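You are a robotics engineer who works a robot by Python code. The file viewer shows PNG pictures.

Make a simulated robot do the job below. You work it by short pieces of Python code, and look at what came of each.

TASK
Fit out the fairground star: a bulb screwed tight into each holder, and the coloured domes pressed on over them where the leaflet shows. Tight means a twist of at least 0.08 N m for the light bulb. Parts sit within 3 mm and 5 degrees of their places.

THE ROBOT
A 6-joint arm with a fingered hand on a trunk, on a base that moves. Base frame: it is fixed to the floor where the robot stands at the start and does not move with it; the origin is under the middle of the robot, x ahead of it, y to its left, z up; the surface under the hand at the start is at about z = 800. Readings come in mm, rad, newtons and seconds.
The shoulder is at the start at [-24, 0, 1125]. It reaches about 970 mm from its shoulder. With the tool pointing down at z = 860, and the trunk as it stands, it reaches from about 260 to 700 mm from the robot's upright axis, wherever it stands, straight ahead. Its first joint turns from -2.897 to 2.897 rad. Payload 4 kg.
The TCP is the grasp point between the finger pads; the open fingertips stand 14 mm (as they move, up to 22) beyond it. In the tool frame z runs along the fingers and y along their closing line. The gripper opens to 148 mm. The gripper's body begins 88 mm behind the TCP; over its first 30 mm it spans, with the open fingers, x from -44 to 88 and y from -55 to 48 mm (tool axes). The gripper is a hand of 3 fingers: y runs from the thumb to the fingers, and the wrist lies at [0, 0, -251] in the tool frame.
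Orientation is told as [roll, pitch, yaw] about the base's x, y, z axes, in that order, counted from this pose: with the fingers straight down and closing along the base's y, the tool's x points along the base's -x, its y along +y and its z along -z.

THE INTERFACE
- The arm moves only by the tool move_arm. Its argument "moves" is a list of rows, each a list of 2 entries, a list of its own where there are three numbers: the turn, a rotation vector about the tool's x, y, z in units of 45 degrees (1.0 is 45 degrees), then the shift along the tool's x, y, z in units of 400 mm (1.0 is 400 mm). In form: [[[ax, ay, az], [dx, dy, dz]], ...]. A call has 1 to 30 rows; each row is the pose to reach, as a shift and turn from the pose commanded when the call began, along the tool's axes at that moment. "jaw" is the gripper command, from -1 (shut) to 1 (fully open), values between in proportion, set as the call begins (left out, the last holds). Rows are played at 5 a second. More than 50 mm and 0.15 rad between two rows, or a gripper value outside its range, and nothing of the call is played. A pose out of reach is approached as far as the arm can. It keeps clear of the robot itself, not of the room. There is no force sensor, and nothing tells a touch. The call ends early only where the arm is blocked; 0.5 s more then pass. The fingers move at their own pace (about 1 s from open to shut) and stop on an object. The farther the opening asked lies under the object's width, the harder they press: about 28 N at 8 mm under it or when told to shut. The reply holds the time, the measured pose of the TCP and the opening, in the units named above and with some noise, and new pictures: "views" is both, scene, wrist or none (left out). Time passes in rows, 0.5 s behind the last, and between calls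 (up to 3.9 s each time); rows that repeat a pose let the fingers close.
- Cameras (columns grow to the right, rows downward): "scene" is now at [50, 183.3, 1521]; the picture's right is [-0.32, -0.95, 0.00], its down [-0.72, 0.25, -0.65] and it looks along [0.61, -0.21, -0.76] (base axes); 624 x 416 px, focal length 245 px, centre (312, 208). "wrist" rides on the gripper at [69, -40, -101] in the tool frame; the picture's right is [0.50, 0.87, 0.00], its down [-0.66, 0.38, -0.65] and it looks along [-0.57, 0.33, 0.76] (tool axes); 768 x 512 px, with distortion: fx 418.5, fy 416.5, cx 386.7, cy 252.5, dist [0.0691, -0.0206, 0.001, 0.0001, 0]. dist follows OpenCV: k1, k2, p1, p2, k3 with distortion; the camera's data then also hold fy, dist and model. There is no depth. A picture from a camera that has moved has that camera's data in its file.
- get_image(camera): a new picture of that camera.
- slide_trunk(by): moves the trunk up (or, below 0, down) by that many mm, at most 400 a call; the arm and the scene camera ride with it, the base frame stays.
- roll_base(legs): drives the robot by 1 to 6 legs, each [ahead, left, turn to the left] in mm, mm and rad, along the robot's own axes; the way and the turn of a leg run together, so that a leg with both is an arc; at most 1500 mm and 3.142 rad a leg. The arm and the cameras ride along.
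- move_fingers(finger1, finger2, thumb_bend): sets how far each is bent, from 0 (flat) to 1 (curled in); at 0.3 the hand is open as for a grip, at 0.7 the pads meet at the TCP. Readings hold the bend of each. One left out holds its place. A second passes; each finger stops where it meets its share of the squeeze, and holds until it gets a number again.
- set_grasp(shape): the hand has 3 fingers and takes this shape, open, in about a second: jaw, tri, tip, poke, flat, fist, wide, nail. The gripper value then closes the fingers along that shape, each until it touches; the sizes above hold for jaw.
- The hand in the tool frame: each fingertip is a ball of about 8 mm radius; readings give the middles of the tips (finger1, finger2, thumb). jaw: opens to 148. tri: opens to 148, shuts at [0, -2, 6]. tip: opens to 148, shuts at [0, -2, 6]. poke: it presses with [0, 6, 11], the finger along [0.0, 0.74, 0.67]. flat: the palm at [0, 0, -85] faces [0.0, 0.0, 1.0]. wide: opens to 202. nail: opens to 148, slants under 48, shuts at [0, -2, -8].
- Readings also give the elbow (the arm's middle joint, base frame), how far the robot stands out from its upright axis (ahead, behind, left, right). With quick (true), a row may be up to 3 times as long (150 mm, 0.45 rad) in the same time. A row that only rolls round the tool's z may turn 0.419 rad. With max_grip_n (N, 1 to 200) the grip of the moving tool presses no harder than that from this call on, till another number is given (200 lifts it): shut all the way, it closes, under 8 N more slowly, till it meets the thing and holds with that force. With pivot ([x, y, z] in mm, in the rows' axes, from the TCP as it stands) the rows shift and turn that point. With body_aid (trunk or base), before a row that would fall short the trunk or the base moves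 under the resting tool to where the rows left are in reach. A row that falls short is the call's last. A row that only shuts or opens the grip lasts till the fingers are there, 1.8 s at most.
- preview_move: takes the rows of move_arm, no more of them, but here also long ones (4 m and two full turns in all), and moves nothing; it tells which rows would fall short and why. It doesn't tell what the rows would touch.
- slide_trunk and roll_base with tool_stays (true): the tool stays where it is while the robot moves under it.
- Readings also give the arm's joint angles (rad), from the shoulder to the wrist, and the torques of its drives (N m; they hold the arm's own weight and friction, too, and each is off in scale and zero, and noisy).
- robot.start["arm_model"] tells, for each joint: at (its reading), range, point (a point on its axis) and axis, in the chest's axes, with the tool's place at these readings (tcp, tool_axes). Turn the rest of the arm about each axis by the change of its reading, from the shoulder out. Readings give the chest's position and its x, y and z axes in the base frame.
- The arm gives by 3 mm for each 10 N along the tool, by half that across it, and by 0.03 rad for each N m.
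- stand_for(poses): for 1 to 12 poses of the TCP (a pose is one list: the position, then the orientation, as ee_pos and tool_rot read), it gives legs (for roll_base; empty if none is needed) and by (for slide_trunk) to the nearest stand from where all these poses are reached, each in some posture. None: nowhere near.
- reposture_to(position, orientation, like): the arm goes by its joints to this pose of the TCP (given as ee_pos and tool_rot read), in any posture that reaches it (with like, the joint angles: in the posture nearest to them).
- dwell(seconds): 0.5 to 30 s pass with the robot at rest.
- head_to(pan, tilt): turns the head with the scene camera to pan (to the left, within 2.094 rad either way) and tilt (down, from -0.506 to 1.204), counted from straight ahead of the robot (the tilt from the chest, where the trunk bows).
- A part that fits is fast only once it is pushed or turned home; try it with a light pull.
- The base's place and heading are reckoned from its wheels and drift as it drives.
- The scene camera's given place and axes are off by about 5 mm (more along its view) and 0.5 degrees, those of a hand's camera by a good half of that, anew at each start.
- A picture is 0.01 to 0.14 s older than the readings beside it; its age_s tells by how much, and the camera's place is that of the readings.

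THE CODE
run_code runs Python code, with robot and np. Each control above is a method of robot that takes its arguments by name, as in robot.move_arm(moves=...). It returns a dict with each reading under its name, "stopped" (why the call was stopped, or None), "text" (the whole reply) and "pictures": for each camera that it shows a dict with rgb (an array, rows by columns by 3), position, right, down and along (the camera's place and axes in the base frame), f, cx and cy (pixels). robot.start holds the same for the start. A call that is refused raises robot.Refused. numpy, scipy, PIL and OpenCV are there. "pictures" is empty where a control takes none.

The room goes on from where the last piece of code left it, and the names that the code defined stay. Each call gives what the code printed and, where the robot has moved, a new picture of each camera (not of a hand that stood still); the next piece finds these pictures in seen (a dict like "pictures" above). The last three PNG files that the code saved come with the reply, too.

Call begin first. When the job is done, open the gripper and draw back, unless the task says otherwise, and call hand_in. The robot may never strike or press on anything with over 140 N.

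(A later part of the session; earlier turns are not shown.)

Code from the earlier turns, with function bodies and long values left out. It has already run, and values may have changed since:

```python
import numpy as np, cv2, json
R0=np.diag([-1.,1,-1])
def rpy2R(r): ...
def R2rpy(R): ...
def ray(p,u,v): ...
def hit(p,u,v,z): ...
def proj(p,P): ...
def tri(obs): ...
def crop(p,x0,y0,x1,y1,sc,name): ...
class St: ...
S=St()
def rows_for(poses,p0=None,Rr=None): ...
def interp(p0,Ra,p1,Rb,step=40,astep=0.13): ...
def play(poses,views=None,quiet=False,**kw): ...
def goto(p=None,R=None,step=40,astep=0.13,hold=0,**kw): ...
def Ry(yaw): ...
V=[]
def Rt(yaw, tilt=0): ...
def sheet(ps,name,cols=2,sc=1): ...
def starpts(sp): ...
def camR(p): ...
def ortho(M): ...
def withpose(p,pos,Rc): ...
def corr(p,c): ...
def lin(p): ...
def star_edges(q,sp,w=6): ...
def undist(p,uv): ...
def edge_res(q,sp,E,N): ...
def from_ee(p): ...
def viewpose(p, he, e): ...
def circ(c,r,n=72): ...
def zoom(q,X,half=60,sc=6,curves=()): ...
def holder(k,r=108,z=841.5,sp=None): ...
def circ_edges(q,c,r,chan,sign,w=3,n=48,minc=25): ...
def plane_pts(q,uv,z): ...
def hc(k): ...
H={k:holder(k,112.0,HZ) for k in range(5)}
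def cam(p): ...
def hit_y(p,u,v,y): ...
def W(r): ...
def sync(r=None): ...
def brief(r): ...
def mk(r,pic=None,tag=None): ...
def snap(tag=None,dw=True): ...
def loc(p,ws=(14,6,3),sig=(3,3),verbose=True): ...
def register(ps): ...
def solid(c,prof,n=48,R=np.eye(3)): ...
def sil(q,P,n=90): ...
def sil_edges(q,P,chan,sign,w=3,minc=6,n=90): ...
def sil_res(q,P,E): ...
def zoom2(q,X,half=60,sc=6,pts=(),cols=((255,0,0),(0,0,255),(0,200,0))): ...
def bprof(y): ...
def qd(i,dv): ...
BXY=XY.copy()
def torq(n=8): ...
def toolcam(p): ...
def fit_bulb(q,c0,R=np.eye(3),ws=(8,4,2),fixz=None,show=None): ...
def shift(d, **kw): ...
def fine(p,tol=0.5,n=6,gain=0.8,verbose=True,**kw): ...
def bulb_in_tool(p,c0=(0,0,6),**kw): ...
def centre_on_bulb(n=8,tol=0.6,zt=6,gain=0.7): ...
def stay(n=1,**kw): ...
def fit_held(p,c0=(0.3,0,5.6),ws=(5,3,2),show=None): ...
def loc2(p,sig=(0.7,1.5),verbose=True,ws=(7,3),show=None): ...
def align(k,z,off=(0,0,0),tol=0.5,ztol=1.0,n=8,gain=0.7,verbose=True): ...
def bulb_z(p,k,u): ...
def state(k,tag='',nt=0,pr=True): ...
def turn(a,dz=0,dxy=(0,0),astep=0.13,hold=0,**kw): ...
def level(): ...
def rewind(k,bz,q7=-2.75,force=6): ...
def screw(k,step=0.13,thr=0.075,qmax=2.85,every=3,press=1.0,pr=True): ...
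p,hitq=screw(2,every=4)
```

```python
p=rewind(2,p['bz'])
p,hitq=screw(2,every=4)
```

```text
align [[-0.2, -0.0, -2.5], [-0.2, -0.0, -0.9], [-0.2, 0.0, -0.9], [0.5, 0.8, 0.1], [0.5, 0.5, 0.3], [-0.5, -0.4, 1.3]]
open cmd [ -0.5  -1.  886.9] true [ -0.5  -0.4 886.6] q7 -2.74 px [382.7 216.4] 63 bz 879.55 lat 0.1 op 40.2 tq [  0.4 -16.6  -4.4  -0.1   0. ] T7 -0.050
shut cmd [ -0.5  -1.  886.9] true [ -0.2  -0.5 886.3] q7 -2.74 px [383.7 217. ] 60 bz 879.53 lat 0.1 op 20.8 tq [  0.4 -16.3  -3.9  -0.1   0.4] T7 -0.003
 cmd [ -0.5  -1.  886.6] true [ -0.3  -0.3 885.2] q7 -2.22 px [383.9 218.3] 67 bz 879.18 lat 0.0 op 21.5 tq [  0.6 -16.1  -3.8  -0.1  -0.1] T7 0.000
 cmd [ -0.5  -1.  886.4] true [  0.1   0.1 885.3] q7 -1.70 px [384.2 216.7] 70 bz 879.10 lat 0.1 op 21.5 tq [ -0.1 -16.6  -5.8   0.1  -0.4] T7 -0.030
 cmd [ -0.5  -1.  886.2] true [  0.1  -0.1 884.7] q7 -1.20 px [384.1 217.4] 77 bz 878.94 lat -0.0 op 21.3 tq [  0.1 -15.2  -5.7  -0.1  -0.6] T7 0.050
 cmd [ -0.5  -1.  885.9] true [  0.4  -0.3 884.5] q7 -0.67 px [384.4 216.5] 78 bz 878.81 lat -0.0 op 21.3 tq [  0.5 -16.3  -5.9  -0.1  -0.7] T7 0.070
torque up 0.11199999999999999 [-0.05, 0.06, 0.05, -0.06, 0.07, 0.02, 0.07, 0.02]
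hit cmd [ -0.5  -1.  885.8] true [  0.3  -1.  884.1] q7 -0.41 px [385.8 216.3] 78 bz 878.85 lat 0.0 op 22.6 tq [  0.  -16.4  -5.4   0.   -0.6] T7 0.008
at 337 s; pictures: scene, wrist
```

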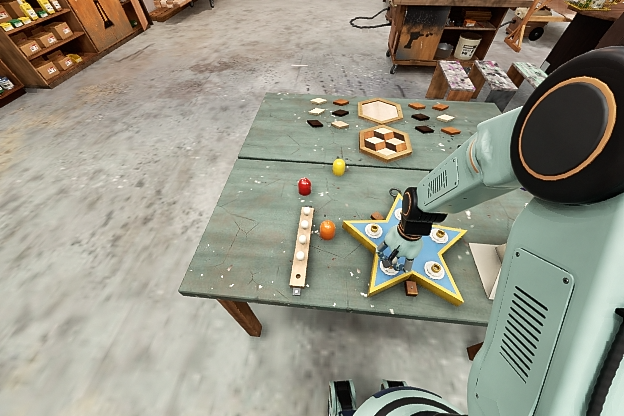

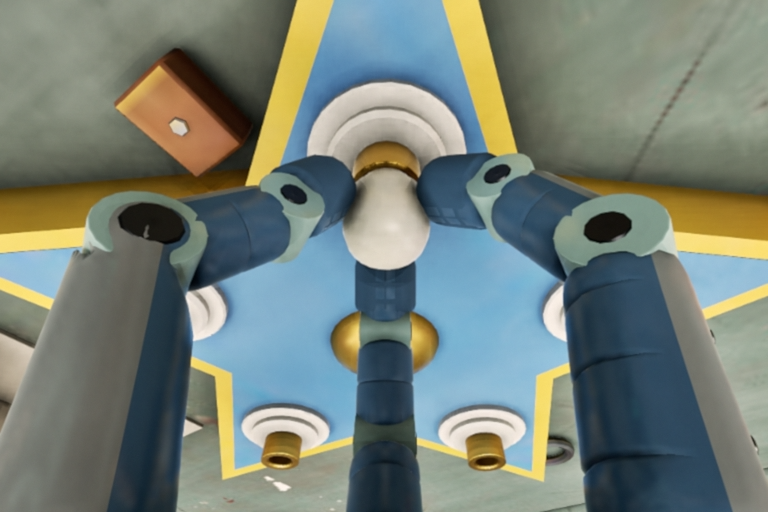

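```python
def tlog(n):
    out=[]
    for i in range(n):
        S.last=robot.dwell(seconds=0.5); out.append(round(S.last['joint torques'][6]-0.2,2))
    return out
for i in range(3):
    turn(0.1); t=S.last['joint torques'][6]-0.2
    print('T',round(t,2),tlog(6),S.last['fingertips']); p=state(2)
    if t>0.25: break
```

```text
T 0.0 [0.02, 0.05, 0.0, 0.02, 0.01, 0.02] [[16.6, 9.4, 5.4], [-15.8, 8.9, 5.5], [0.3, -18.7, 6.9]]
 cmd [ -0.5  -1.  885.8] true [  0.   -0.5 884.5] q7 -0.32 px [385.  216.8] 78 bz 878.78 lat -0.0 op 20.5 tq [  0.6 -16.7  -4.7  -0.   -0. ] T7 0.020
T 0.04 [0.07, 0.0, 0.07, 0.01, 0.03, 0.08] [[16.7, 9.0, 6.6], [-15.8, 8.9, 5.5], [0.3, -18.7, 6.9]]
 cmd [ -0.5  -1.  885.8] true [  0.3  -0.6 884.6] q7 -0.21 px [384.4 215.9] 79 bz 878.76 lat -0.0 op 19.9 tq [  0.4 -17.9  -5.8   0.   -0.8] T7 0.080
T 0.14 [0.14, 0.08, 0.11, 0.11, 0.13, 0.09] [[16.3, 8.8, 6.2], [-16.3, 8.8, 5.6], [0.3, -18.7, 6.9]]
 cmd [ -0.5  -1.  885.8] true [  0.2  -0.3 884.7] q7 -0.11 px [384.1 216.4] 79 bz 878.73 lat 0.0 op 19.7 tq [  0.8 -17.6  -5.9  -0.   -0.7] T7 0.090
at 348 s; pictures: scene, wrist
```

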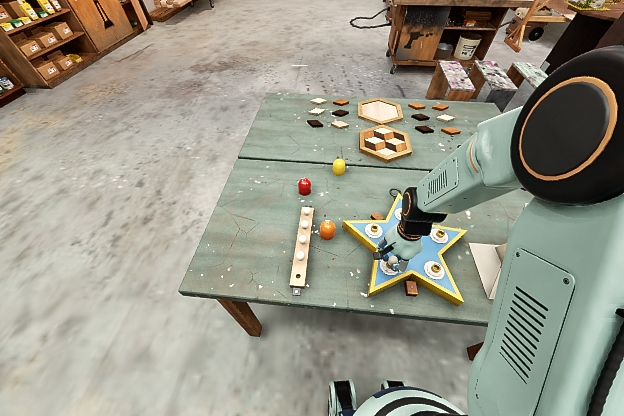

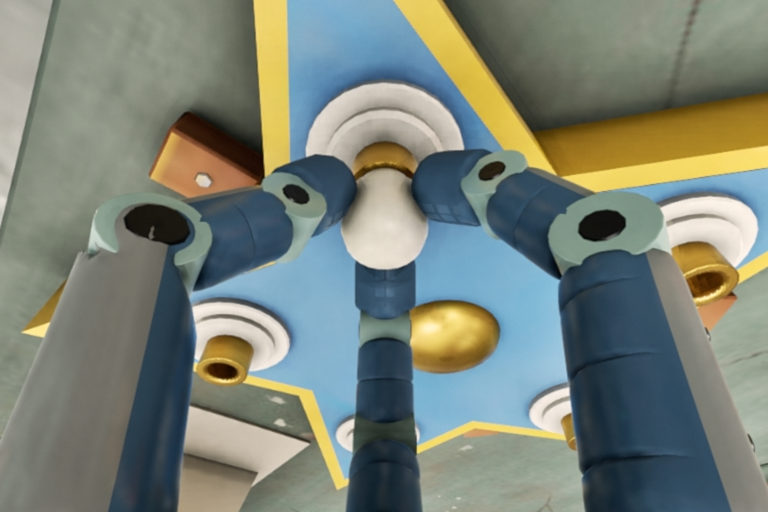

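```python
for i in range(5):
    turn(0.05); t=S.last['joint torques'][6]-0.2
    L=[t]+tlog(7); print('T',np.mean(L).round(3),np.round(L,2),S.last['opening']); p=state(2)
    if np.mean(L)>0.145: break
```

```text
T 0.126 [0.05 0.12 0.08 0.13 0.15 0.13 0.17 0.18] 21.0
 cmd [ -0.5  -1.  885.8] true [  0.3  -0.1 884.5] q7 -0.06 px [383.3 217. ] 78 bz 878.71 lat -0.0 op 21.0 tq [  0.2 -17.7  -5.    0.   -0.4] T7 0.180
T 0.115 [0.17 0.18 0.11 0.15 0.12 0.1  0.05 0.04] 20.8
 cmd [ -0.5  -1.  885.8] true [  0.2  -0.7 884.6] q7 -0.02 px [384.6 215.9] 78 bz 878.79 lat 0.0 op 20.8 tq [  1.6 -16.6  -4.7  -0.1  -0.1] T7 0.040
T 0.115 [0.06 0.07 0.11 0.08 0.16 0.2  0.1  0.14] 19.8
 cmd [ -0.5  -1.  885.8] true [ -0.1  -0.5 884.3] q7 0.03 px [385. 217.] 78 bz 878.71 lat -0.0 op 19.8 tq [  1.3 -15.7  -4.3  -0.1  -0.1] T7 0.140
T 0.104 [0.16 0.21 0.1  0.11 0.12 0.09 0.03 0.01] 21.3
 cmd [ -0.5  -1.  885.8] true [ -1.3  -1.2 883.9] q7 0.08 px [389.3 217.3] 78 bz 878.74 lat 0.0 op 21.3 tq [  1.6 -16.2  -5.3  -0.3  -0.6] T7 0.010
T 0.014 [ 0.05  0.02  0.04 -0.01  0.02  0.05 -0.03 -0.03] 21.1
 cmd [ -0.5  -1.  885.8] true [ -1.4  -1.  884.1] q7 0.13 px [389.5 217. ] 78 bz 878.71 lat 0.1 op 21.1 tq [  0.6 -16.6  -5.9  -0.1  -0.7] T7 -0.030
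at 368 s; pictures: scene, wrist
```

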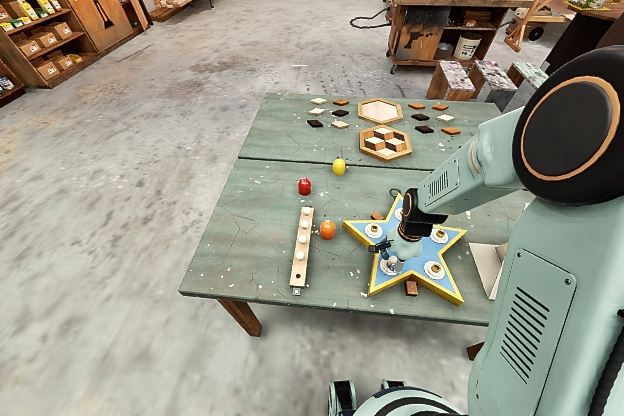

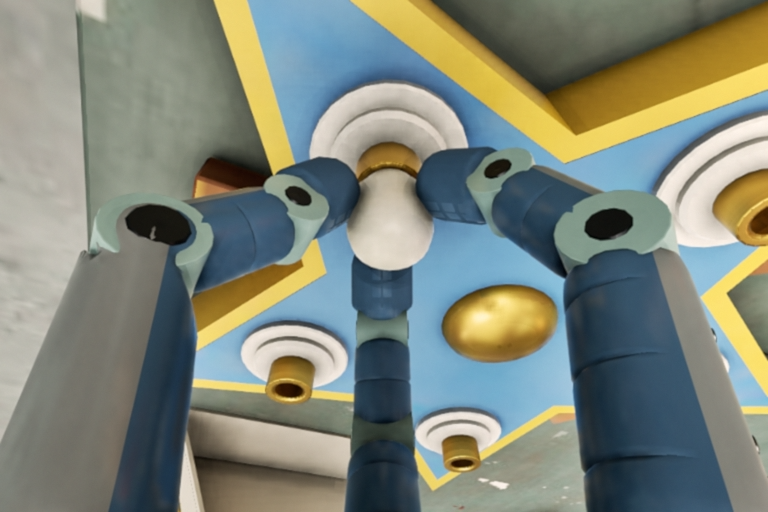

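```python
p=rewind(2,p['bz'],q7=-0.8,force=9)
for i in range(10):
    turn(0.04); t=S.last['joint torques'][6]-0.2
    L=[t]+tlog(3); print('T',np.mean(L).round(3),np.round(L,2),S.last['opening'],S.last['joint angles'][6])
    if np.mean(L)>0.14: break
print(tlog(8)); p=state(2)
```

```text
align [[-0.3, -0.4, -0.5]]
open cmd [ -0.2  -0.5 883.4] true [ -0.3  -0.4 884. ] q7 -0.79 px [385.8 218.9] 76 bz 878.61 lat 0.0 op 40.0 tq [  0.7 -16.8  -4.4  -0.1  -0.1] T7 0.090
shut cmd [ -0.2  -0.5 883.4] true [ -0.4  -0.5 883.7] q7 -0.79 px [386.  219.6] 74 bz 878.62 lat 0.0 op 22.2 tq [  0.6 -17.5  -4.9  -0.2  -0. ] T7 -0.012
T 0.017 [-0.04  0.01  0.08  0.02] 22.3 -0.752
T 0.053 [ 0.13 -0.03  0.02  0.09] 21.9 -0.714
T 0.048 [ 0.02 -0.01  0.05  0.13] 21.8 -0.675
T 0.118 [0.11 0.11 0.14 0.11] 21.9 -0.639
T 0.158 [0.16 0.18 0.14 0.15] 22.5 -0.599
[0.06, 0.12, 0.03, 0.04, 0.08, 0.01, 0.04, 0.04]
 cmd [ -0.2  -0.5 883.4] true [  0.6  -0.4 884.8] q7 -0.59 px [384.1 215.2] 79 bz 878.67 lat 0.0 op 22.4 tq [  0.7 -18.6  -5.3  -0.2   0.1] T7 0.040
at 391 s; pictures: scene, wrist
```

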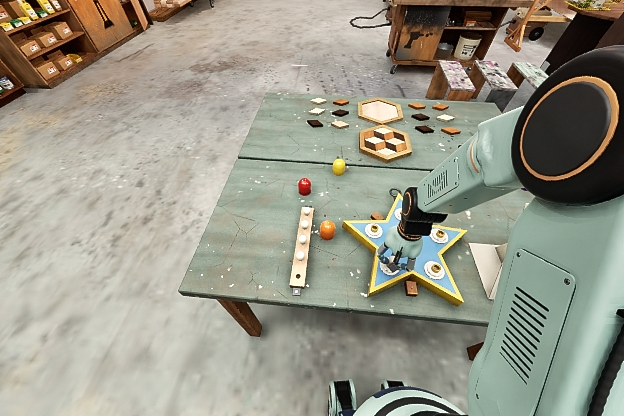

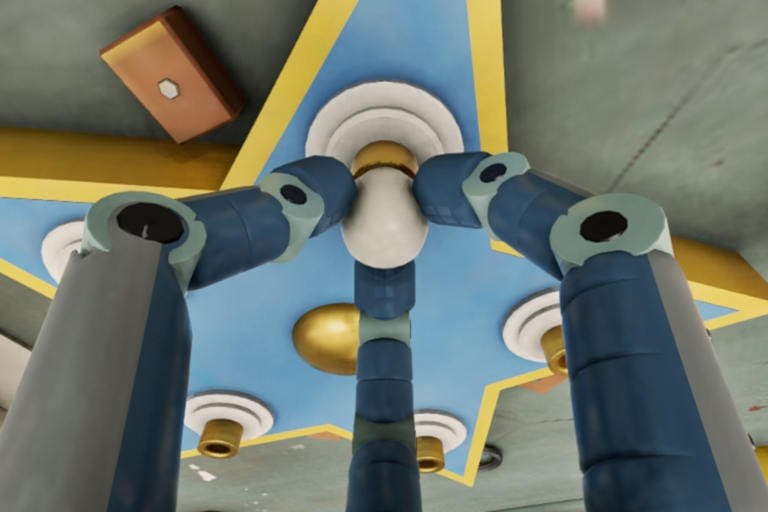

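```python
def release_up(z=950,jaw=-0.4):
    stay(4,jaw=jaw); sync(); goto([S.p[0],S.p[1],z],step=12,quiet=True)
def yaw_of(R): M=R@R0.T; return np.arctan2(M[1,0],M[0,0])
def q1_of(P):
    b=S.TR@np.r_[S.last['chest position'][:2],0]+S.Tt
    return -np.arctan2(P[1]-b[1],P[0]-b[0]-30)
def travel(P,yaw=None,q7=None,step=35,**kw):
    # straight line to P, upright tool, wrist turned the way that stays inside joint 7's range
    sync(); P=np.array(P,float); y0=yaw_of(S.R); q=S.last['joint angles'][6]
    dq1=q1_of(P)-q1_of(S.p); qn=q-1.12*dq1
    if q7 is not None: dy=qn-q7
    else:
        dy=(yaw-y0+np.pi)%(2*np.pi)-np.pi
        if qn-dy>2.9: dy+=2*np.pi
        if qn-dy<-2.9: dy-=2*np.pi
    n=int(max(2,np.ceil(np.linalg.norm(P-S.p)/step),np.ceil(abs(dy)/0.12)))
    p0=S.p.copy()
    return play([(p0+(P-p0)*i/n,Ry(y0+dy*i/n)) for i in range(1,n+1)],**kw)
def pick_bulb(j,yaw):
    travel([*BXY[j],945],yaw=yaw,jaw=-0.4)
    sync(); goto([*BXY[j],872],Ry(yaw),step=15,quiet=True); fine([*BXY[j],870],tol=1.0,n=3)
    p=snap(); c,n=fit_bulb(cam(p),[*BXY[j],837.3],fixz=837.3); print('seen',c,n)
    assert n>70 and np.linalg.norm(c[:2]-BXY[j])<4
    sync(); goto([*c[:2],845],step=6,quiet=True)
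    c=centre_on_bulb(n=10)
    assert np.linalg.norm(c[:2])<1.3
    stay(3,jaw=-0.58,max_grip_n=6); r=stay(8,jaw=-1,max_grip_n=6); print(r['opening'],r['fingertips'])
    p0=snap(); sync(); goto(S.p+[0,0,24],step=3,quiet=True); sync(); goto([S.p[0],S.p[1],945],step=12); p2=snap()
    print(fit_held(p0),fit_held(p2),S.last['opening'])
    sheet([zoom2(toolcam(p),[0,0,10],90,3) for p in (p0,p2)],'a.png',2)
release_up()
pick_bulb(1,0.0)
```

```text
t 397.5 pos [518.2 374.2 942.8] rot [-0.009  0.002  0.   ] open 43.9 q7 -0.967 tq [-0.18, -19.4, 0.17, -6.0, -0.04, 0.0, 0.14] stopped None
fine [[0.4, 2.1, 1.7], [0.9, 1.9, 0.1], [-1.5, 1.0, 1.7]] err [ 1.  -0.8  0.1] [ 0.011 -0.004 -0.002]
seen [518.564 377.425 836.774] 115
[ 0.7  -0.78  7.11] 114 [517.2 377.7 844.8]
[ 0.56 -0.68  6.14] 117 [517.  378.6 843.8]
[-0.04  0.94  6.09] 114 [515.3 376.4 844.4]
[-0.05 -0.03  6.16] 114 [516.3 377.8 843.7]
22.2 [[15.2, 9.8, 6.0], [-17.1, 10.9, 6.4], [0.3, -17.2, 6.5]]
t 411.7 pos [516.8 378.2 947.7] rot [ 0.013 -0.005 -0.002] open 22.2 q7 -0.976 tq [-0.87, -19.07, -0.19, -6.46, -0.1, 0.19, 0.15] stopped None
(array([0.408, 0.733, 5.555]), 79) (array([1.603, 0.088, 4.039]), 72) 22.7
at 412 s; pictures: scene, wrist, a.png
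```

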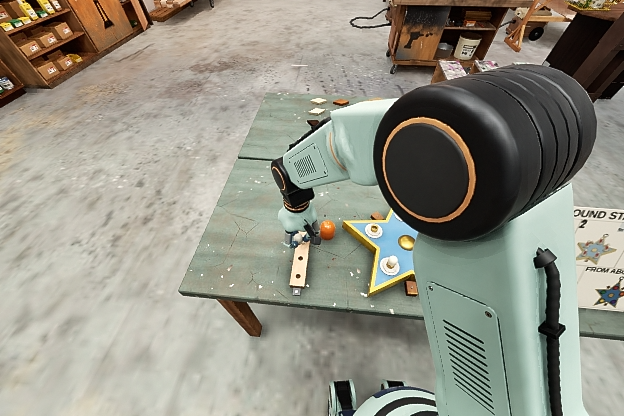

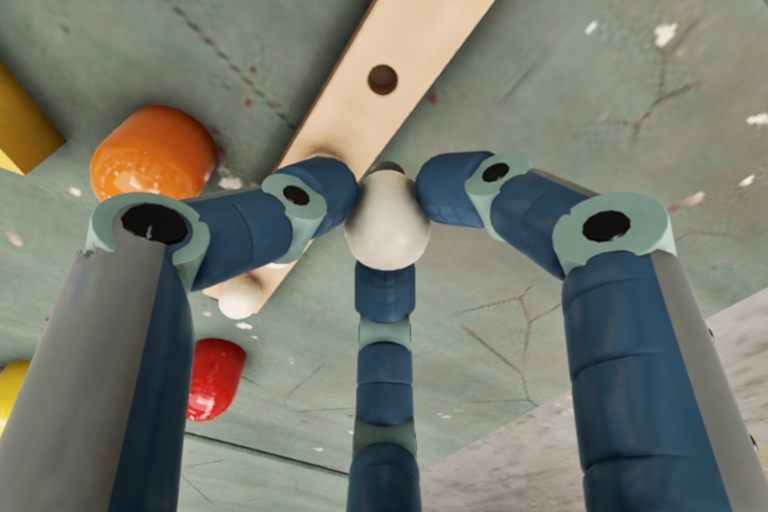

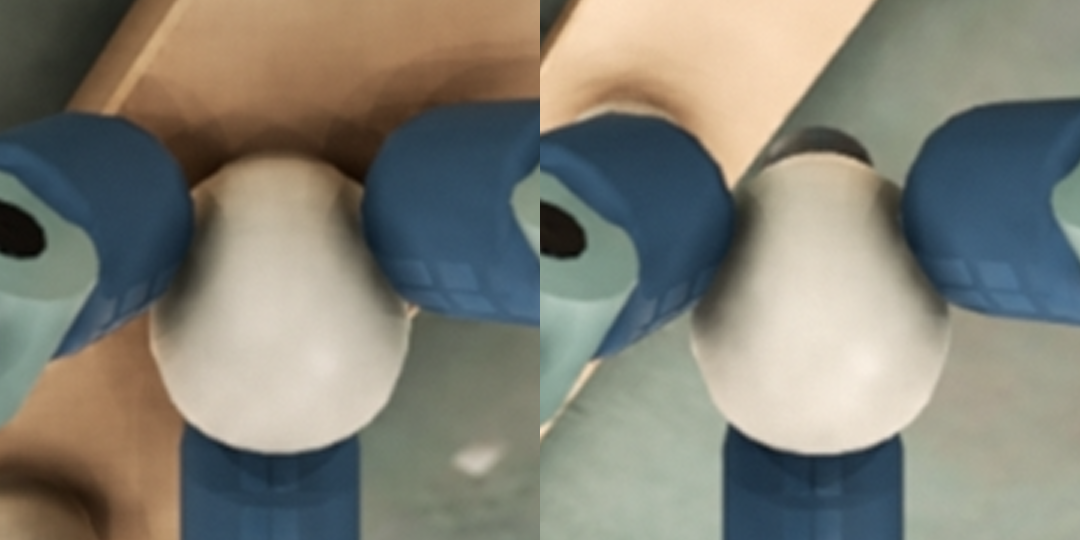

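```python
def held_off(p):
    c,n=fit_held(p); q=toolcam(p); o,d=ray(q,*proj(q,c)[0]); X=o+d*(5.4-o[2])/d[2]
    return X
def approach(k,q7=-2.7):
    travel([*H[k][:2],950],q7=q7); level()
    sync(); goto([*H[k][:2],912],step=10,quiet=True)
    p=snap(); off=held_off(p); print('off',off,np.mean(S.last['fingertips'],0),R2rpy(p['R']))
    p=align(k,903,off,tol=0.8,n=4); im1=zoom2(toolcam(p),[0,0,20],70,4)
    p=align(k,898.5,off,tol=0.6,n=8); im2=zoom2(toolcam(p),[0,0,20],70,4)
    ims=[im1,im2]
    for i in range(4):
        goto(S.p+[0,0,-(S.p[2]-891)/(4-i)],quiet=True); p=state(k); ims.append(zoom2(toolcam(p),[0,0,20],70,4))
    sheet(ims,'a.png',3); return p
p=approach(3)
```

```text
t 415.2 pos [469.4 -25.9 950.8] rot [-0.001  0.006  0.715] open 23.3 q7 -2.735 tq [0.64, -15.5, 0.17, -5.28, -0.2, 0.02, 0.13] stopped None
off [0.745 0.37  5.4  ] [-0.3    0.733  5.067] [-0.001 -0.004  0.713]
align [[-1.0, 1.3, 8.0], [0.4, 0.3, 2.5], [0.3, 0.4, 1.6], [-0.6, -0.5, 0.5]]
align [[-0.7, -0.5, 5.0], [-0.6, -0.6, 1.2], [0.3, 0.0, 0.3]]
 cmd [  0.9  -0.8 897.9] true [  0.9   0.8 896.3] q7 -2.76 px [386.3 217.5] 62 bz 891.95 lat 0.1 op 22.6 tq [  1.4 -16.5  -5.2  -0.   -0.1] T7 -0.030
 cmd [  0.9  -0.8 895.6] true [  0.9   0.4 895.3] q7 -2.77 px [386.6 217.6] 59 bz 890.54 lat 0.1 op 22.6 tq [  0.9 -16.8  -4.   -0.    0.1] T7 0.020
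 cmd [  0.9  -0.8 893.3] true [  0.7  -0.1 893. ] q7 -2.77 px [386.5 216.8] 65 bz 886.89 lat 0.1 op 22.5 tq [  0.5 -15.1  -3.8   0.    0. ] T7 -0.010
 cmd [  0.9  -0.8 891. ] true [  0.6  -0.3 892.3] q7 -2.77 px [386.  218.4] 67 bz 886.86 lat -0.0 op 23.0 tq [  0.7 -14.4  -3.1  -0.    0.2] T7 -0.040
at 422 s; pictures: scene, wrist, a.png
```

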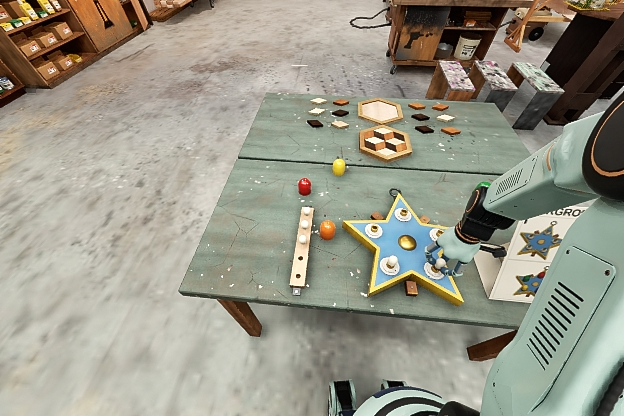

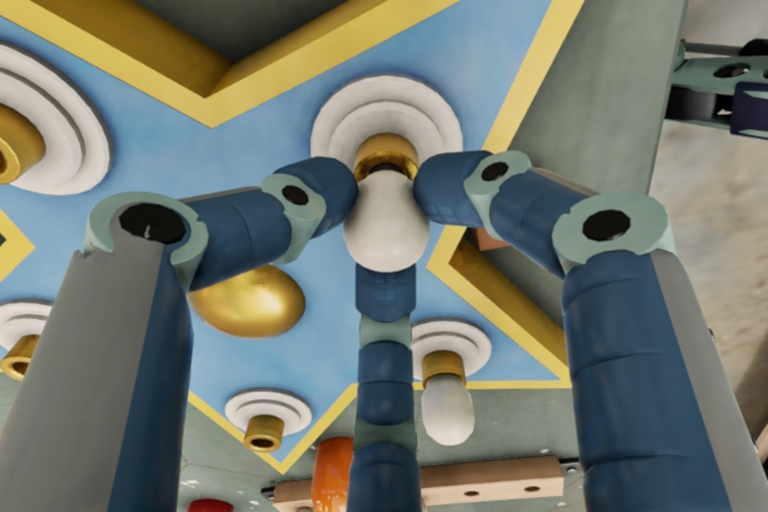

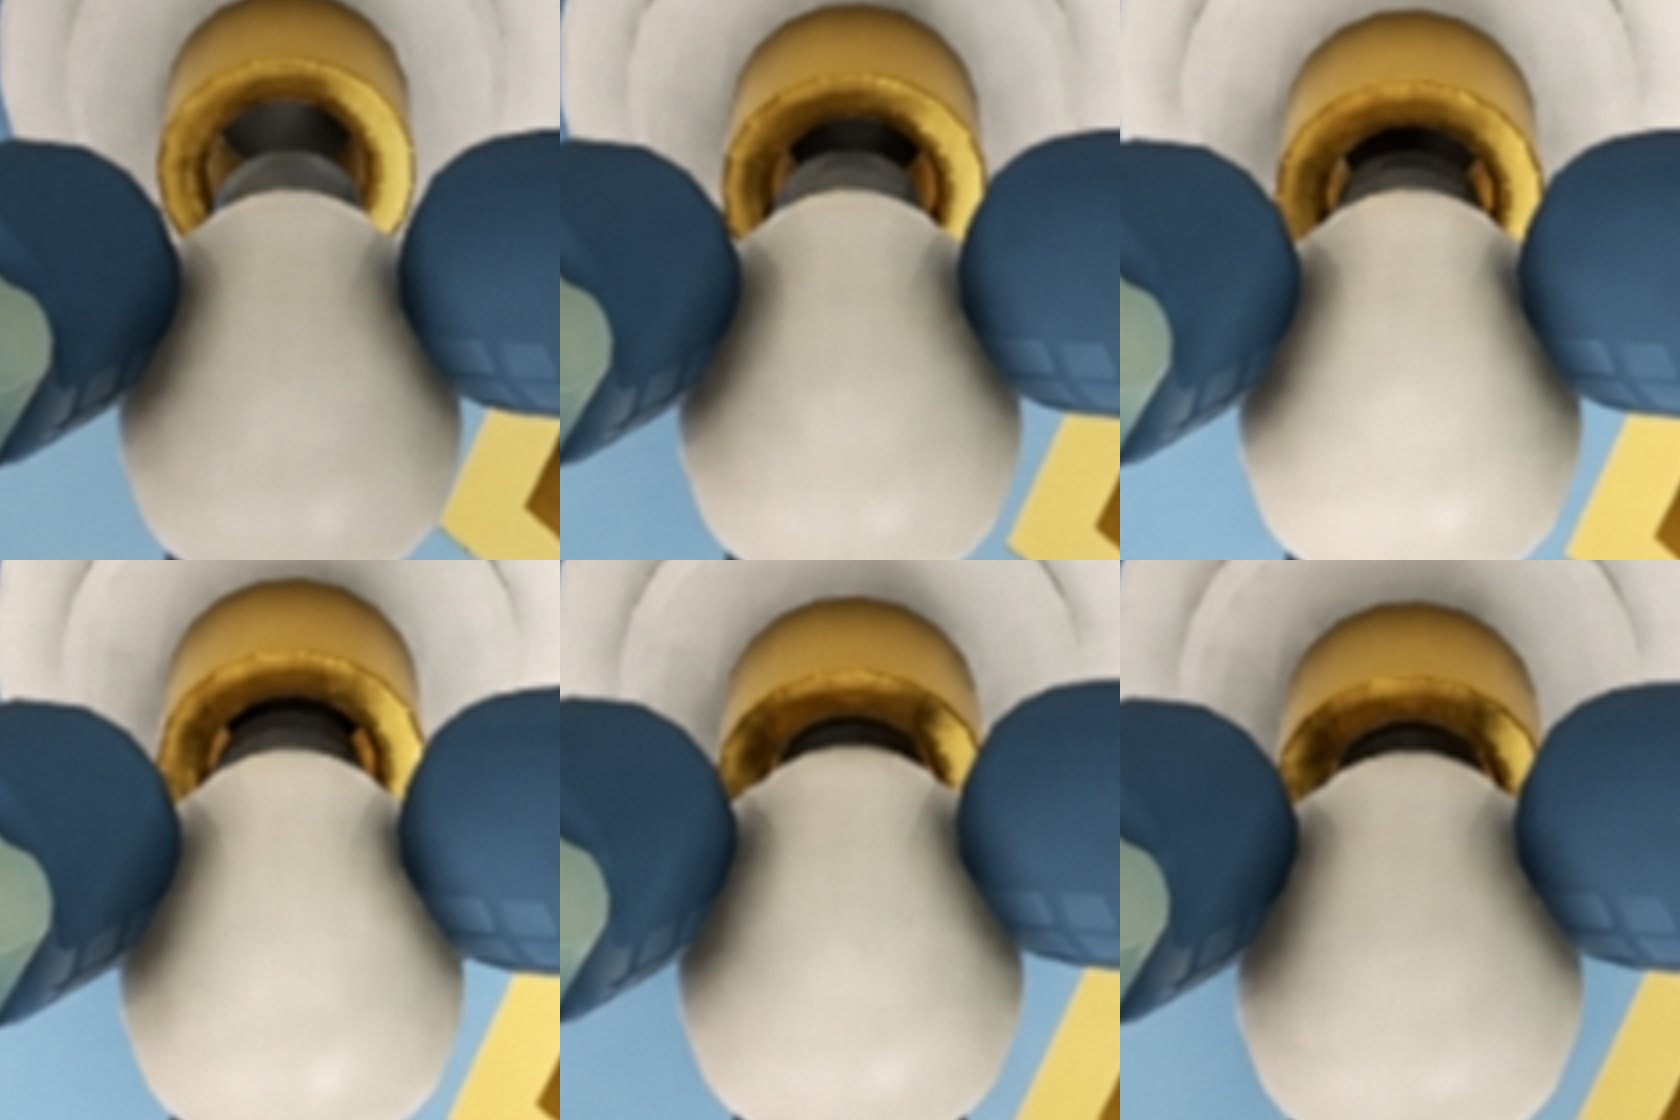

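```python
def stroke(k,p,qmax=2.86,dzr=0.449):
    # turn clockwise until joint limit, or until torque rises; returns (picture, reason)
    log=[]
    while True:
        step=0.39 if p['bz']>879.7 else 0.11
        step=min(step,qmax-S.last['joint angles'][6])
        if step<0.05: why='limit'; break
        off=p['true'][:2]-H[k][:2]
        turn(step,dz=-dzr*step,dxy=-0.3*off if np.linalg.norm(off)>0.7 else (0,0))
        t=S.last['joint torques'][6]-0.2
        if t>0.065: t=np.mean([t]+tlog(3))
        p=state(k,pr=False); log.append((round(S.last['joint angles'][6],2),round(float(p['bz']),2),round(float(t),2)))
        if t>0.07: why='torque'; break
        if S.last['stopped']: why='stopped'; break
    print(why,log); p=state(k); return p,why
goto(S.p+[0,0,-0.7],quiet=True)
p,why=stroke(3,p,dzr=0.3)
```

```text
limit [(-2.37, 886.68, 0.06), (-1.98, 886.6, 0.03), (-1.58, 886.35, 0.03), (-1.19, 886.14, -0.01), (-0.8, 885.94, 0.01), (-0.41, 885.71, 0.02), (-0.02, 885.22, 0.04), (0.37, 885.13, 0.04), (0.75, 885.12, -0.03), (1.15, 884.88, -0.04), (1.54, 884.6, -0.07), (1.91, 884.69, 0.01), (2.32, 884.45, 0.0), (2.69, 884.29, 0.01), (2.86, 884.37, 0.03)]
 cmd [  0.5  -1.2 888.6] true [  0.7   0.4 888. ] q7 2.86 px [386.6 221.4] 69 bz 884.36 lat -0.1 op 24.3 tq [ -0.  -15.6  -4.1  -0.    0.4] T7 0.030
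at 438 s; pictures: scene, wrist
```

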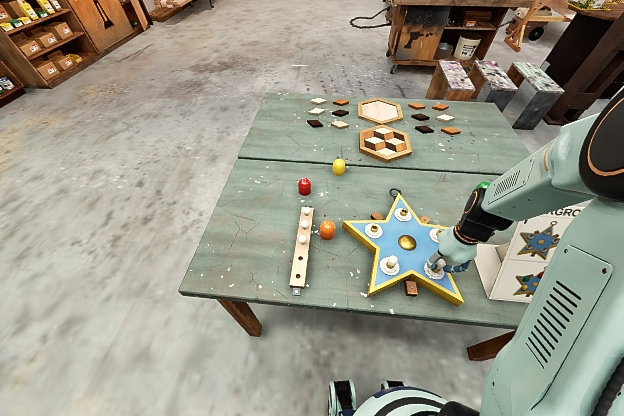

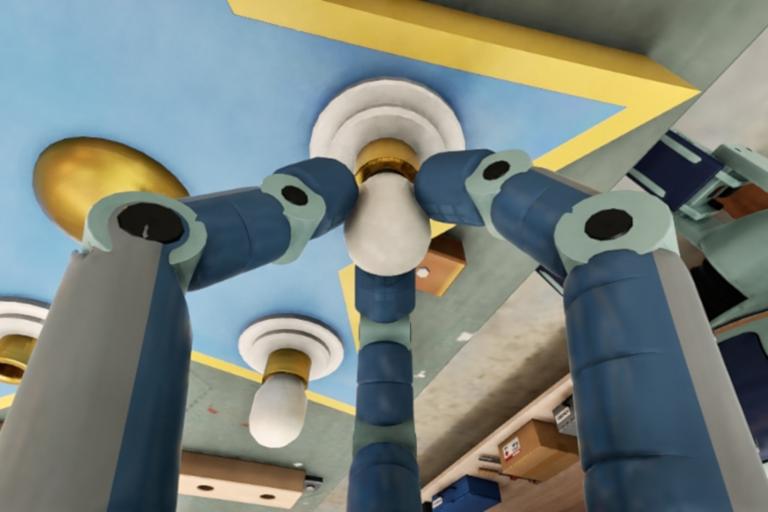

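```python
def run_in(k,p,q7=-2.75,force=9,nmax=5):
    for i in range(nmax):
        p=rewind(k,p['bz'],q7=q7,force=force)
        p,why=stroke(k,p,dzr=0.4)
        if why!='limit': break
    return p,why
p,why=run_in(3,p,nmax=3)
```

```text
align [[1.0, 0.0, -2.7], [0.1, 0.0, 0.4]]
open cmd [  0.1   0.3 890.5] true [  0.1   0.  890.6] q7 -2.75 px [384.2 216.8] 73 bz 884.40 lat 0.0 op 40.7 tq [  1.1 -17.   -4.4  -0.   -0. ] T7 0.020
shut cmd [  0.1   0.3 890.5] true [ -0.1   0.  890.1] q7 -2.75 px [383.9 217.8] 68 bz 884.35 lat 0.0 op 21.1 tq [  1.3 -17.7  -5.3  -0.1  -0.1] T7 -0.033
limit [(-2.36, 884.19, 0.01), (-1.97, 884.1, -0.07), (-1.57, 883.86, -0.03), (-1.2, 883.72, -0.04), (-0.81, 883.53, -0.01), (-0.41, 883.34, 0.02), (-0.02, 882.98, -0.07), (0.38, 882.8, -0.05), (0.77, 882.8, 0.05), (1.16, 882.62, -0.03), (1.55, 882.34, 0.0), (1.94, 882.25, 0.0), (2.33, 882.26, 0.05), (2.71, 881.98, -0.09), (2.85, 881.97, -0.01)]
 cmd [  0.1   0.3 888.2] true [ -0.1  -0.1 887.2] q7 2.85 px [383.6 219. ] 68 bz 881.97 lat 0.0 op 20.9 tq [  1.1 -16.9  -4.5  -0.1   0.3] T7 -0.010
align [[-0.4, 0.1, -1.0], [0.5, 0.3, -0.9], [0.5, -0.6, 0.0], [-0.3, -0.6, 0.0], [-0.4, 0.3, 0.1]]
open cmd [ -0.3  -0.8 888.8] true [ -0.4   0.3 887.8] q7 -2.74 px [382.6 217.3] 78 bz 882.04 lat -0.0 op 39.8 tq [  0.7 -17.1  -4.7  -0.2  -0. ] T7 0.010
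shut cmd [ -0.3  -0.8 888.8] true [ -0.2   0.2 887.5] q7 -2.74 px [383.4 217.9] 71 bz 882.00 lat 0.0 op 19.2 tq [  0.7 -17.1  -4.3  -0.1   0.3] T7 -0.018
limit [(-2.34, 881.79, -0.09), (-1.97, 881.72, 0.03), (-1.56, 881.5, -0.04), (-1.17, 881.24, 0.0), (-0.77, 881.03, 0.02), (-0.38, 880.87, -0.05), (-0.0, 880.51, 0.03), (0.38, 880.29, 0.03), (0.77, 880.38, 0.02), (1.16, 880.09, -0.03), (1.54, 880.0, 0.06), (1.95, 879.61, -0.06), (2.06, 879.69, -0.04), (2.17, 879.61, 0.0), (2.26, 879.66, -0.01), (2.37, 879.63, -0.03), (2.47, 879.58, 0.02), (2.59, 879.53, 0.05), (2.7, 879.51, 0.06), (2.82, 879.49, 0.03)]
 cmd [ -0.1  -1.3 886.6] true [  0.1   0.4 885.8] q7 2.82 px [385.  215.9] 71 bz 879.50 lat 0.1 op 19.1 tq [ -0.6 -18.8  -4.8   0.2   0.3] T7 0.030
align [[-0.3, 1.1, -0.3], [-0.2, -0.0, -0.3]]
open cmd [  0.   -1.1 886.5] true [ -0.2  -0.1 885. ] q7 -2.76 px [383.2 218.5] 74 bz 879.56 lat -0.0 op 41.1 tq [  1.5 -17.   -5.1  -0.1  -0. ] T7 0.010
shut cmd [  0.   -1.1 886.5] true [ -0.5   0.  884.8] q7 -2.76 px [382.5 219. ] 67 bz 879.51 lat 0.0 op 27.5 tq [  1.4 -18.   -5.4  -0.1  -0.4] T7 -0.018
torque [(-2.65, 879.49, 0.0), (-2.54, 879.43, 0.04), (-2.43, 879.39, 0.01), (-2.32, 879.3, 0.06), (-2.21, 879.39, 0.01), (-2.09, 879.34, -0.01), (-1.98, 879.3, 0.0), (-1.87, 879.12, -0.01), (-1.76, 879.14, -0.01), (-1.65, 879.11, -0.05), (-1.54, 879.12, 0.02), (-1.44, 879.02, 0.01), (-1.33, 878.97, 0.04), (-1.22, 878.96, 0.01), (-1.09, 878.84, -0.06), (-0.98, 878.8, 0.04), (-0.87, 878.79, 0.05), (-0.76, 878.73, 0.04), (-0.65, 878.67, -0.03), (-0.54, 878.65, 0.05), (-0.43, 878.66, 0.1)]
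 cmd [ -0.1  -0.8 885.6] true [  0.3   0.1 886.1] q7 -0.43 px [383.  214.3] 75 bz 878.65 lat 0.0 op 27.3 tq [  3.4 -17.7  -4.7  -0.5   0.2] T7 0.070
at 540 s; pictures: scene, wrist
```

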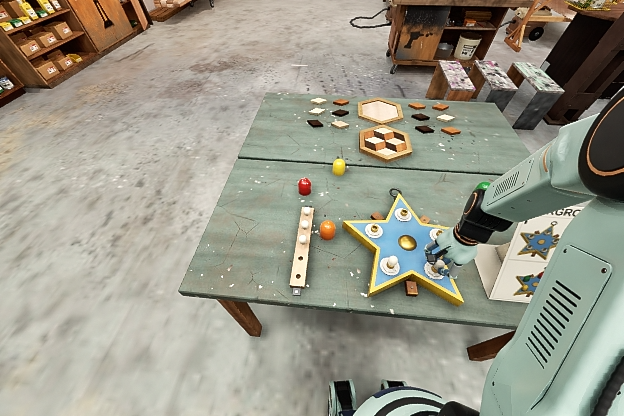

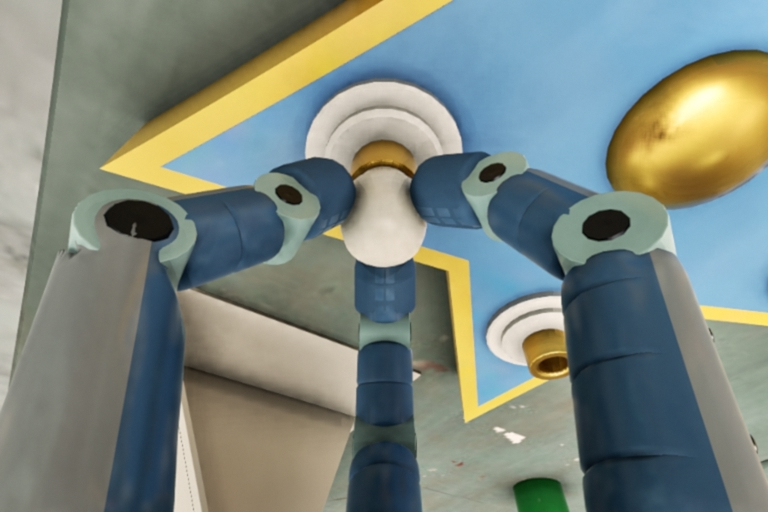

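```python
def tighten(k,target=0.15,nmax=16,step=0.04):
    best=0
    for i in range(nmax):
        if S.last['joint angles'][6]>2.9: print('limit'); break
        turn(step); t=S.last['joint torques'][6]-0.2
        L=[t]+tlog(3); m=np.mean(L); best=max(best,m); print('T',m.round(3),np.round(L,2),S.last['opening'],S.last['joint angles'][6])
        if m>target: break
    print('after',tlog(4)); p=state(k); return p,best
p,best=tighten(3)
```

```text
T 0.118 [0.11 0.13 0.12 0.11] 26.9 -0.393
T 0.14 [0.16 0.17 0.08 0.15] 26.5 -0.354
T 0.14 [0.11 0.15 0.13 0.17] 27.2 -0.314
T 0.118 [0.08 0.06 0.14 0.19] 27.1 -0.276
T 0.12 [0.11 0.14 0.12 0.11] 27.6 -0.236
T 0.12 [0.09 0.14 0.11 0.14] 26.8 -0.197
T 0.125 [0.1  0.11 0.16 0.13] 27.0 -0.157
T 0.13 [0.13 0.1  0.17 0.12] 28.1 -0.119
T 0.17 [0.17 0.21 0.13 0.17] 27.8 -0.075
after [0.19, 0.18, 0.11, 0.07]
 cmd [ -0.1  -0.8 885.6] true [ -1.3   0.1 886.7] q7 -0.07 px [388.3 213.3] 69 bz 878.39 lat 0.0 op 27.6 tq [  2.7 -17.8  -5.1  -0.5  -0.3] T7 0.070
at 562 s; pictures: scene, wrist
```

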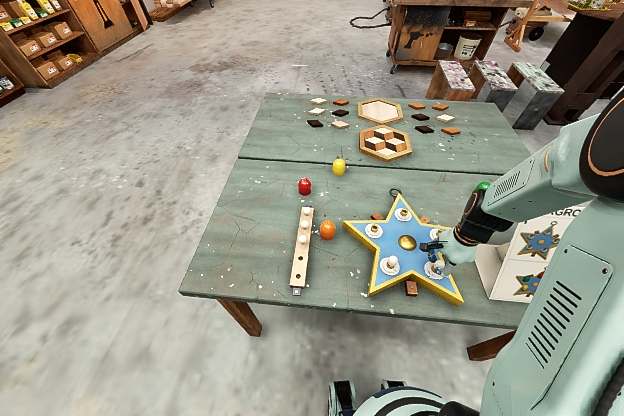

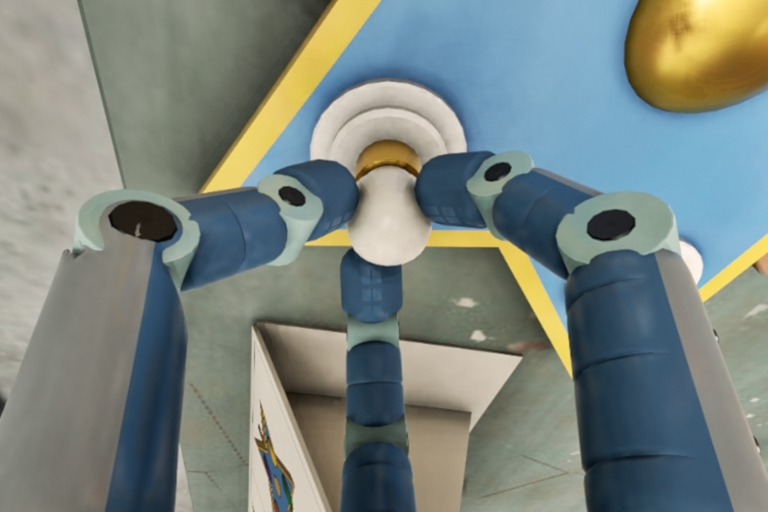

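```python
release_up()
print(S.last['fingertips'])
pick_bulb(2,1.05)
```

```text
[[25.6, 15.1, 4.5], [-25.9, 15.5, 6.4], [0.6, -30.2, 6.1]]
t 571.3 pos [575.9 373.1 945.1] rot [0.004 0.001 1.053] open 45.4 q7 -2.107 tq [-0.16, -21.65, 0.03, -6.49, -0.09, -0.09, 0.21] stopped None
fine [[-0.8, 1.4, 2.5], [-0.5, -1.3, -1.0], [-0.4, 0.8, 0.7]] err [ 0.2 -0.1 -0.5] [-0.002 -0.002  1.051]
seen [576.6   372.42  838.046] 120
[-0.39  0.86  7.66] 116 [576.8 371.3 846. ]
[0.16 0.71 6.31] 115 [576.7 372.5 843.9]
[-0.18  0.97  6.59] 117 [576.8 372.1 844.2]
[0.58 0.5  6.7 ] 110 [577.7 371.9 845.1]
[-0.17 -0.15  5.55] 117 [577.1 371.5 843.9]
21.3 [[16.4, 9.2, 5.8], [-15.9, 10.2, 6.5], [0.0, -17.8, 6.5]]
t 586.4 pos [576.9 372.4 944.2] rot [-0.002 -0.002  1.051] open 21.6 q7 -2.105 tq [-0.53, -20.99, -0.49, -6.38, -0.1, 0.08, 0.18] stopped None
(array([ 1.046, -0.536,  4.199]), 75) (array([ 1.956, -0.959,  3.409]), 72) 21.6
at 587 s; pictures: scene, wrist, a.png
```

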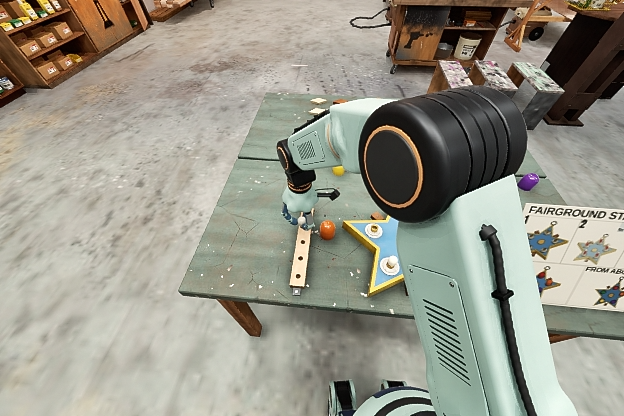

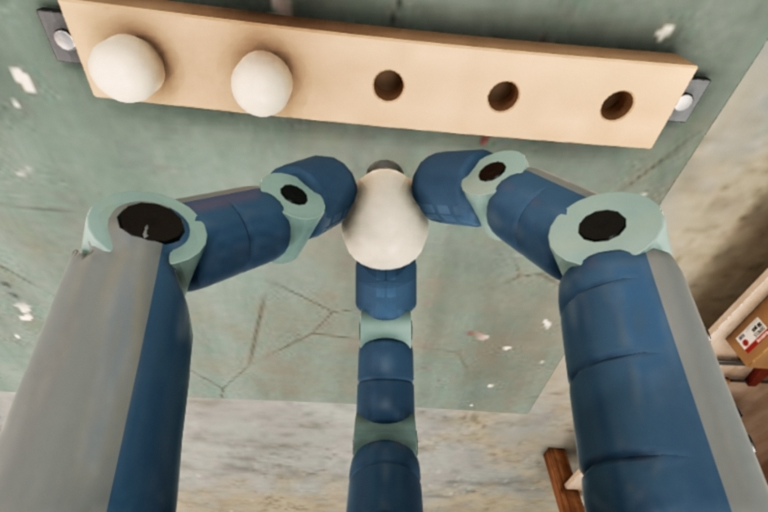

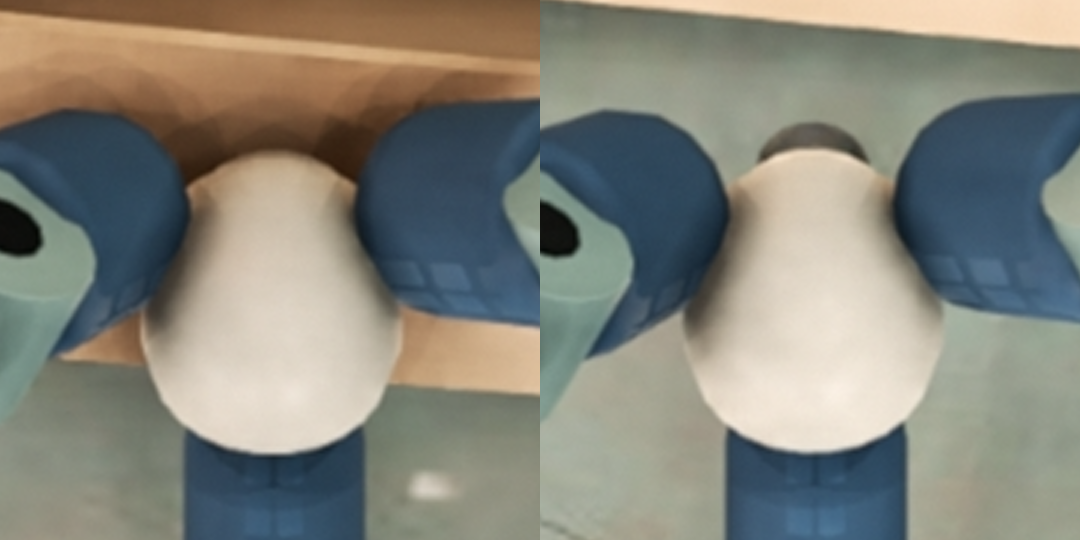

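```python
p=approach(1)
```

```text
t 588.8 pos [604.6 134.4 950.6] rot [-0.002  0.     1.141] open 22.3 q7 -2.698 tq [0.19, -20.11, -0.13, -6.03, -0.2, -0.1, 0.14] stopped None
off [ 0.268 -0.552  5.4  ] [-0.167  0.067  5.333] [-0.003  0.002  1.139]
align [[0.3, -1.7, 10.6], [0.4, 0.5, 4.3], [-0.7, 0.4, 1.3], [0.2, -0.3, -0.5]]
align [[0.2, -0.3, 4.0], [0.3, -0.2, 1.5], [-0.9, -0.1, -0.3], [0.6, 0.9, -0.2], [0.7, -0.7, -0.3], [0.6, -0.7, -0.3], [-0.4, 0.4, 0.7]]
 cmd [ -1.1   1.2 896.6] true [ -0.8   0.9 897.1] q7 -2.69 px [383.2 216.8] 61 bz 892.18 lat 0.5 op 22.4 tq [  0.2 -21.3  -6.   -0.2  -0.1] T7 -0.020
 cmd [ -1.1   1.2 894.7] true [ -0.1   0.8 894.8] q7 -2.69 px [383.4 216.9] 65 bz 889.69 lat -0.2 op 22.5 tq [ -0.1 -21.1  -5.5  -0.1  -0.1] T7 -0.080
 cmd [ -1.1   1.2 892.9] true [ -0.1   0.5 892.7] q7 -2.69 px [383.5 216.3] 63 bz 886.84 lat -0.1 op 22.5 tq [  0.  -21.5  -5.7   0.   -0.1] T7 -0.020
 cmd [ -1.1   1.2 891. ] true [ -0.1   0.7 892.4] q7 -2.69 px [383.7 216.5] 62 bz 886.84 lat -0.1 op 22.4 tq [ -1.4 -19.   -4.5   0.2  -0.2] T7 -0.030
at 597 s; pictures: scene, wrist, a.png
```

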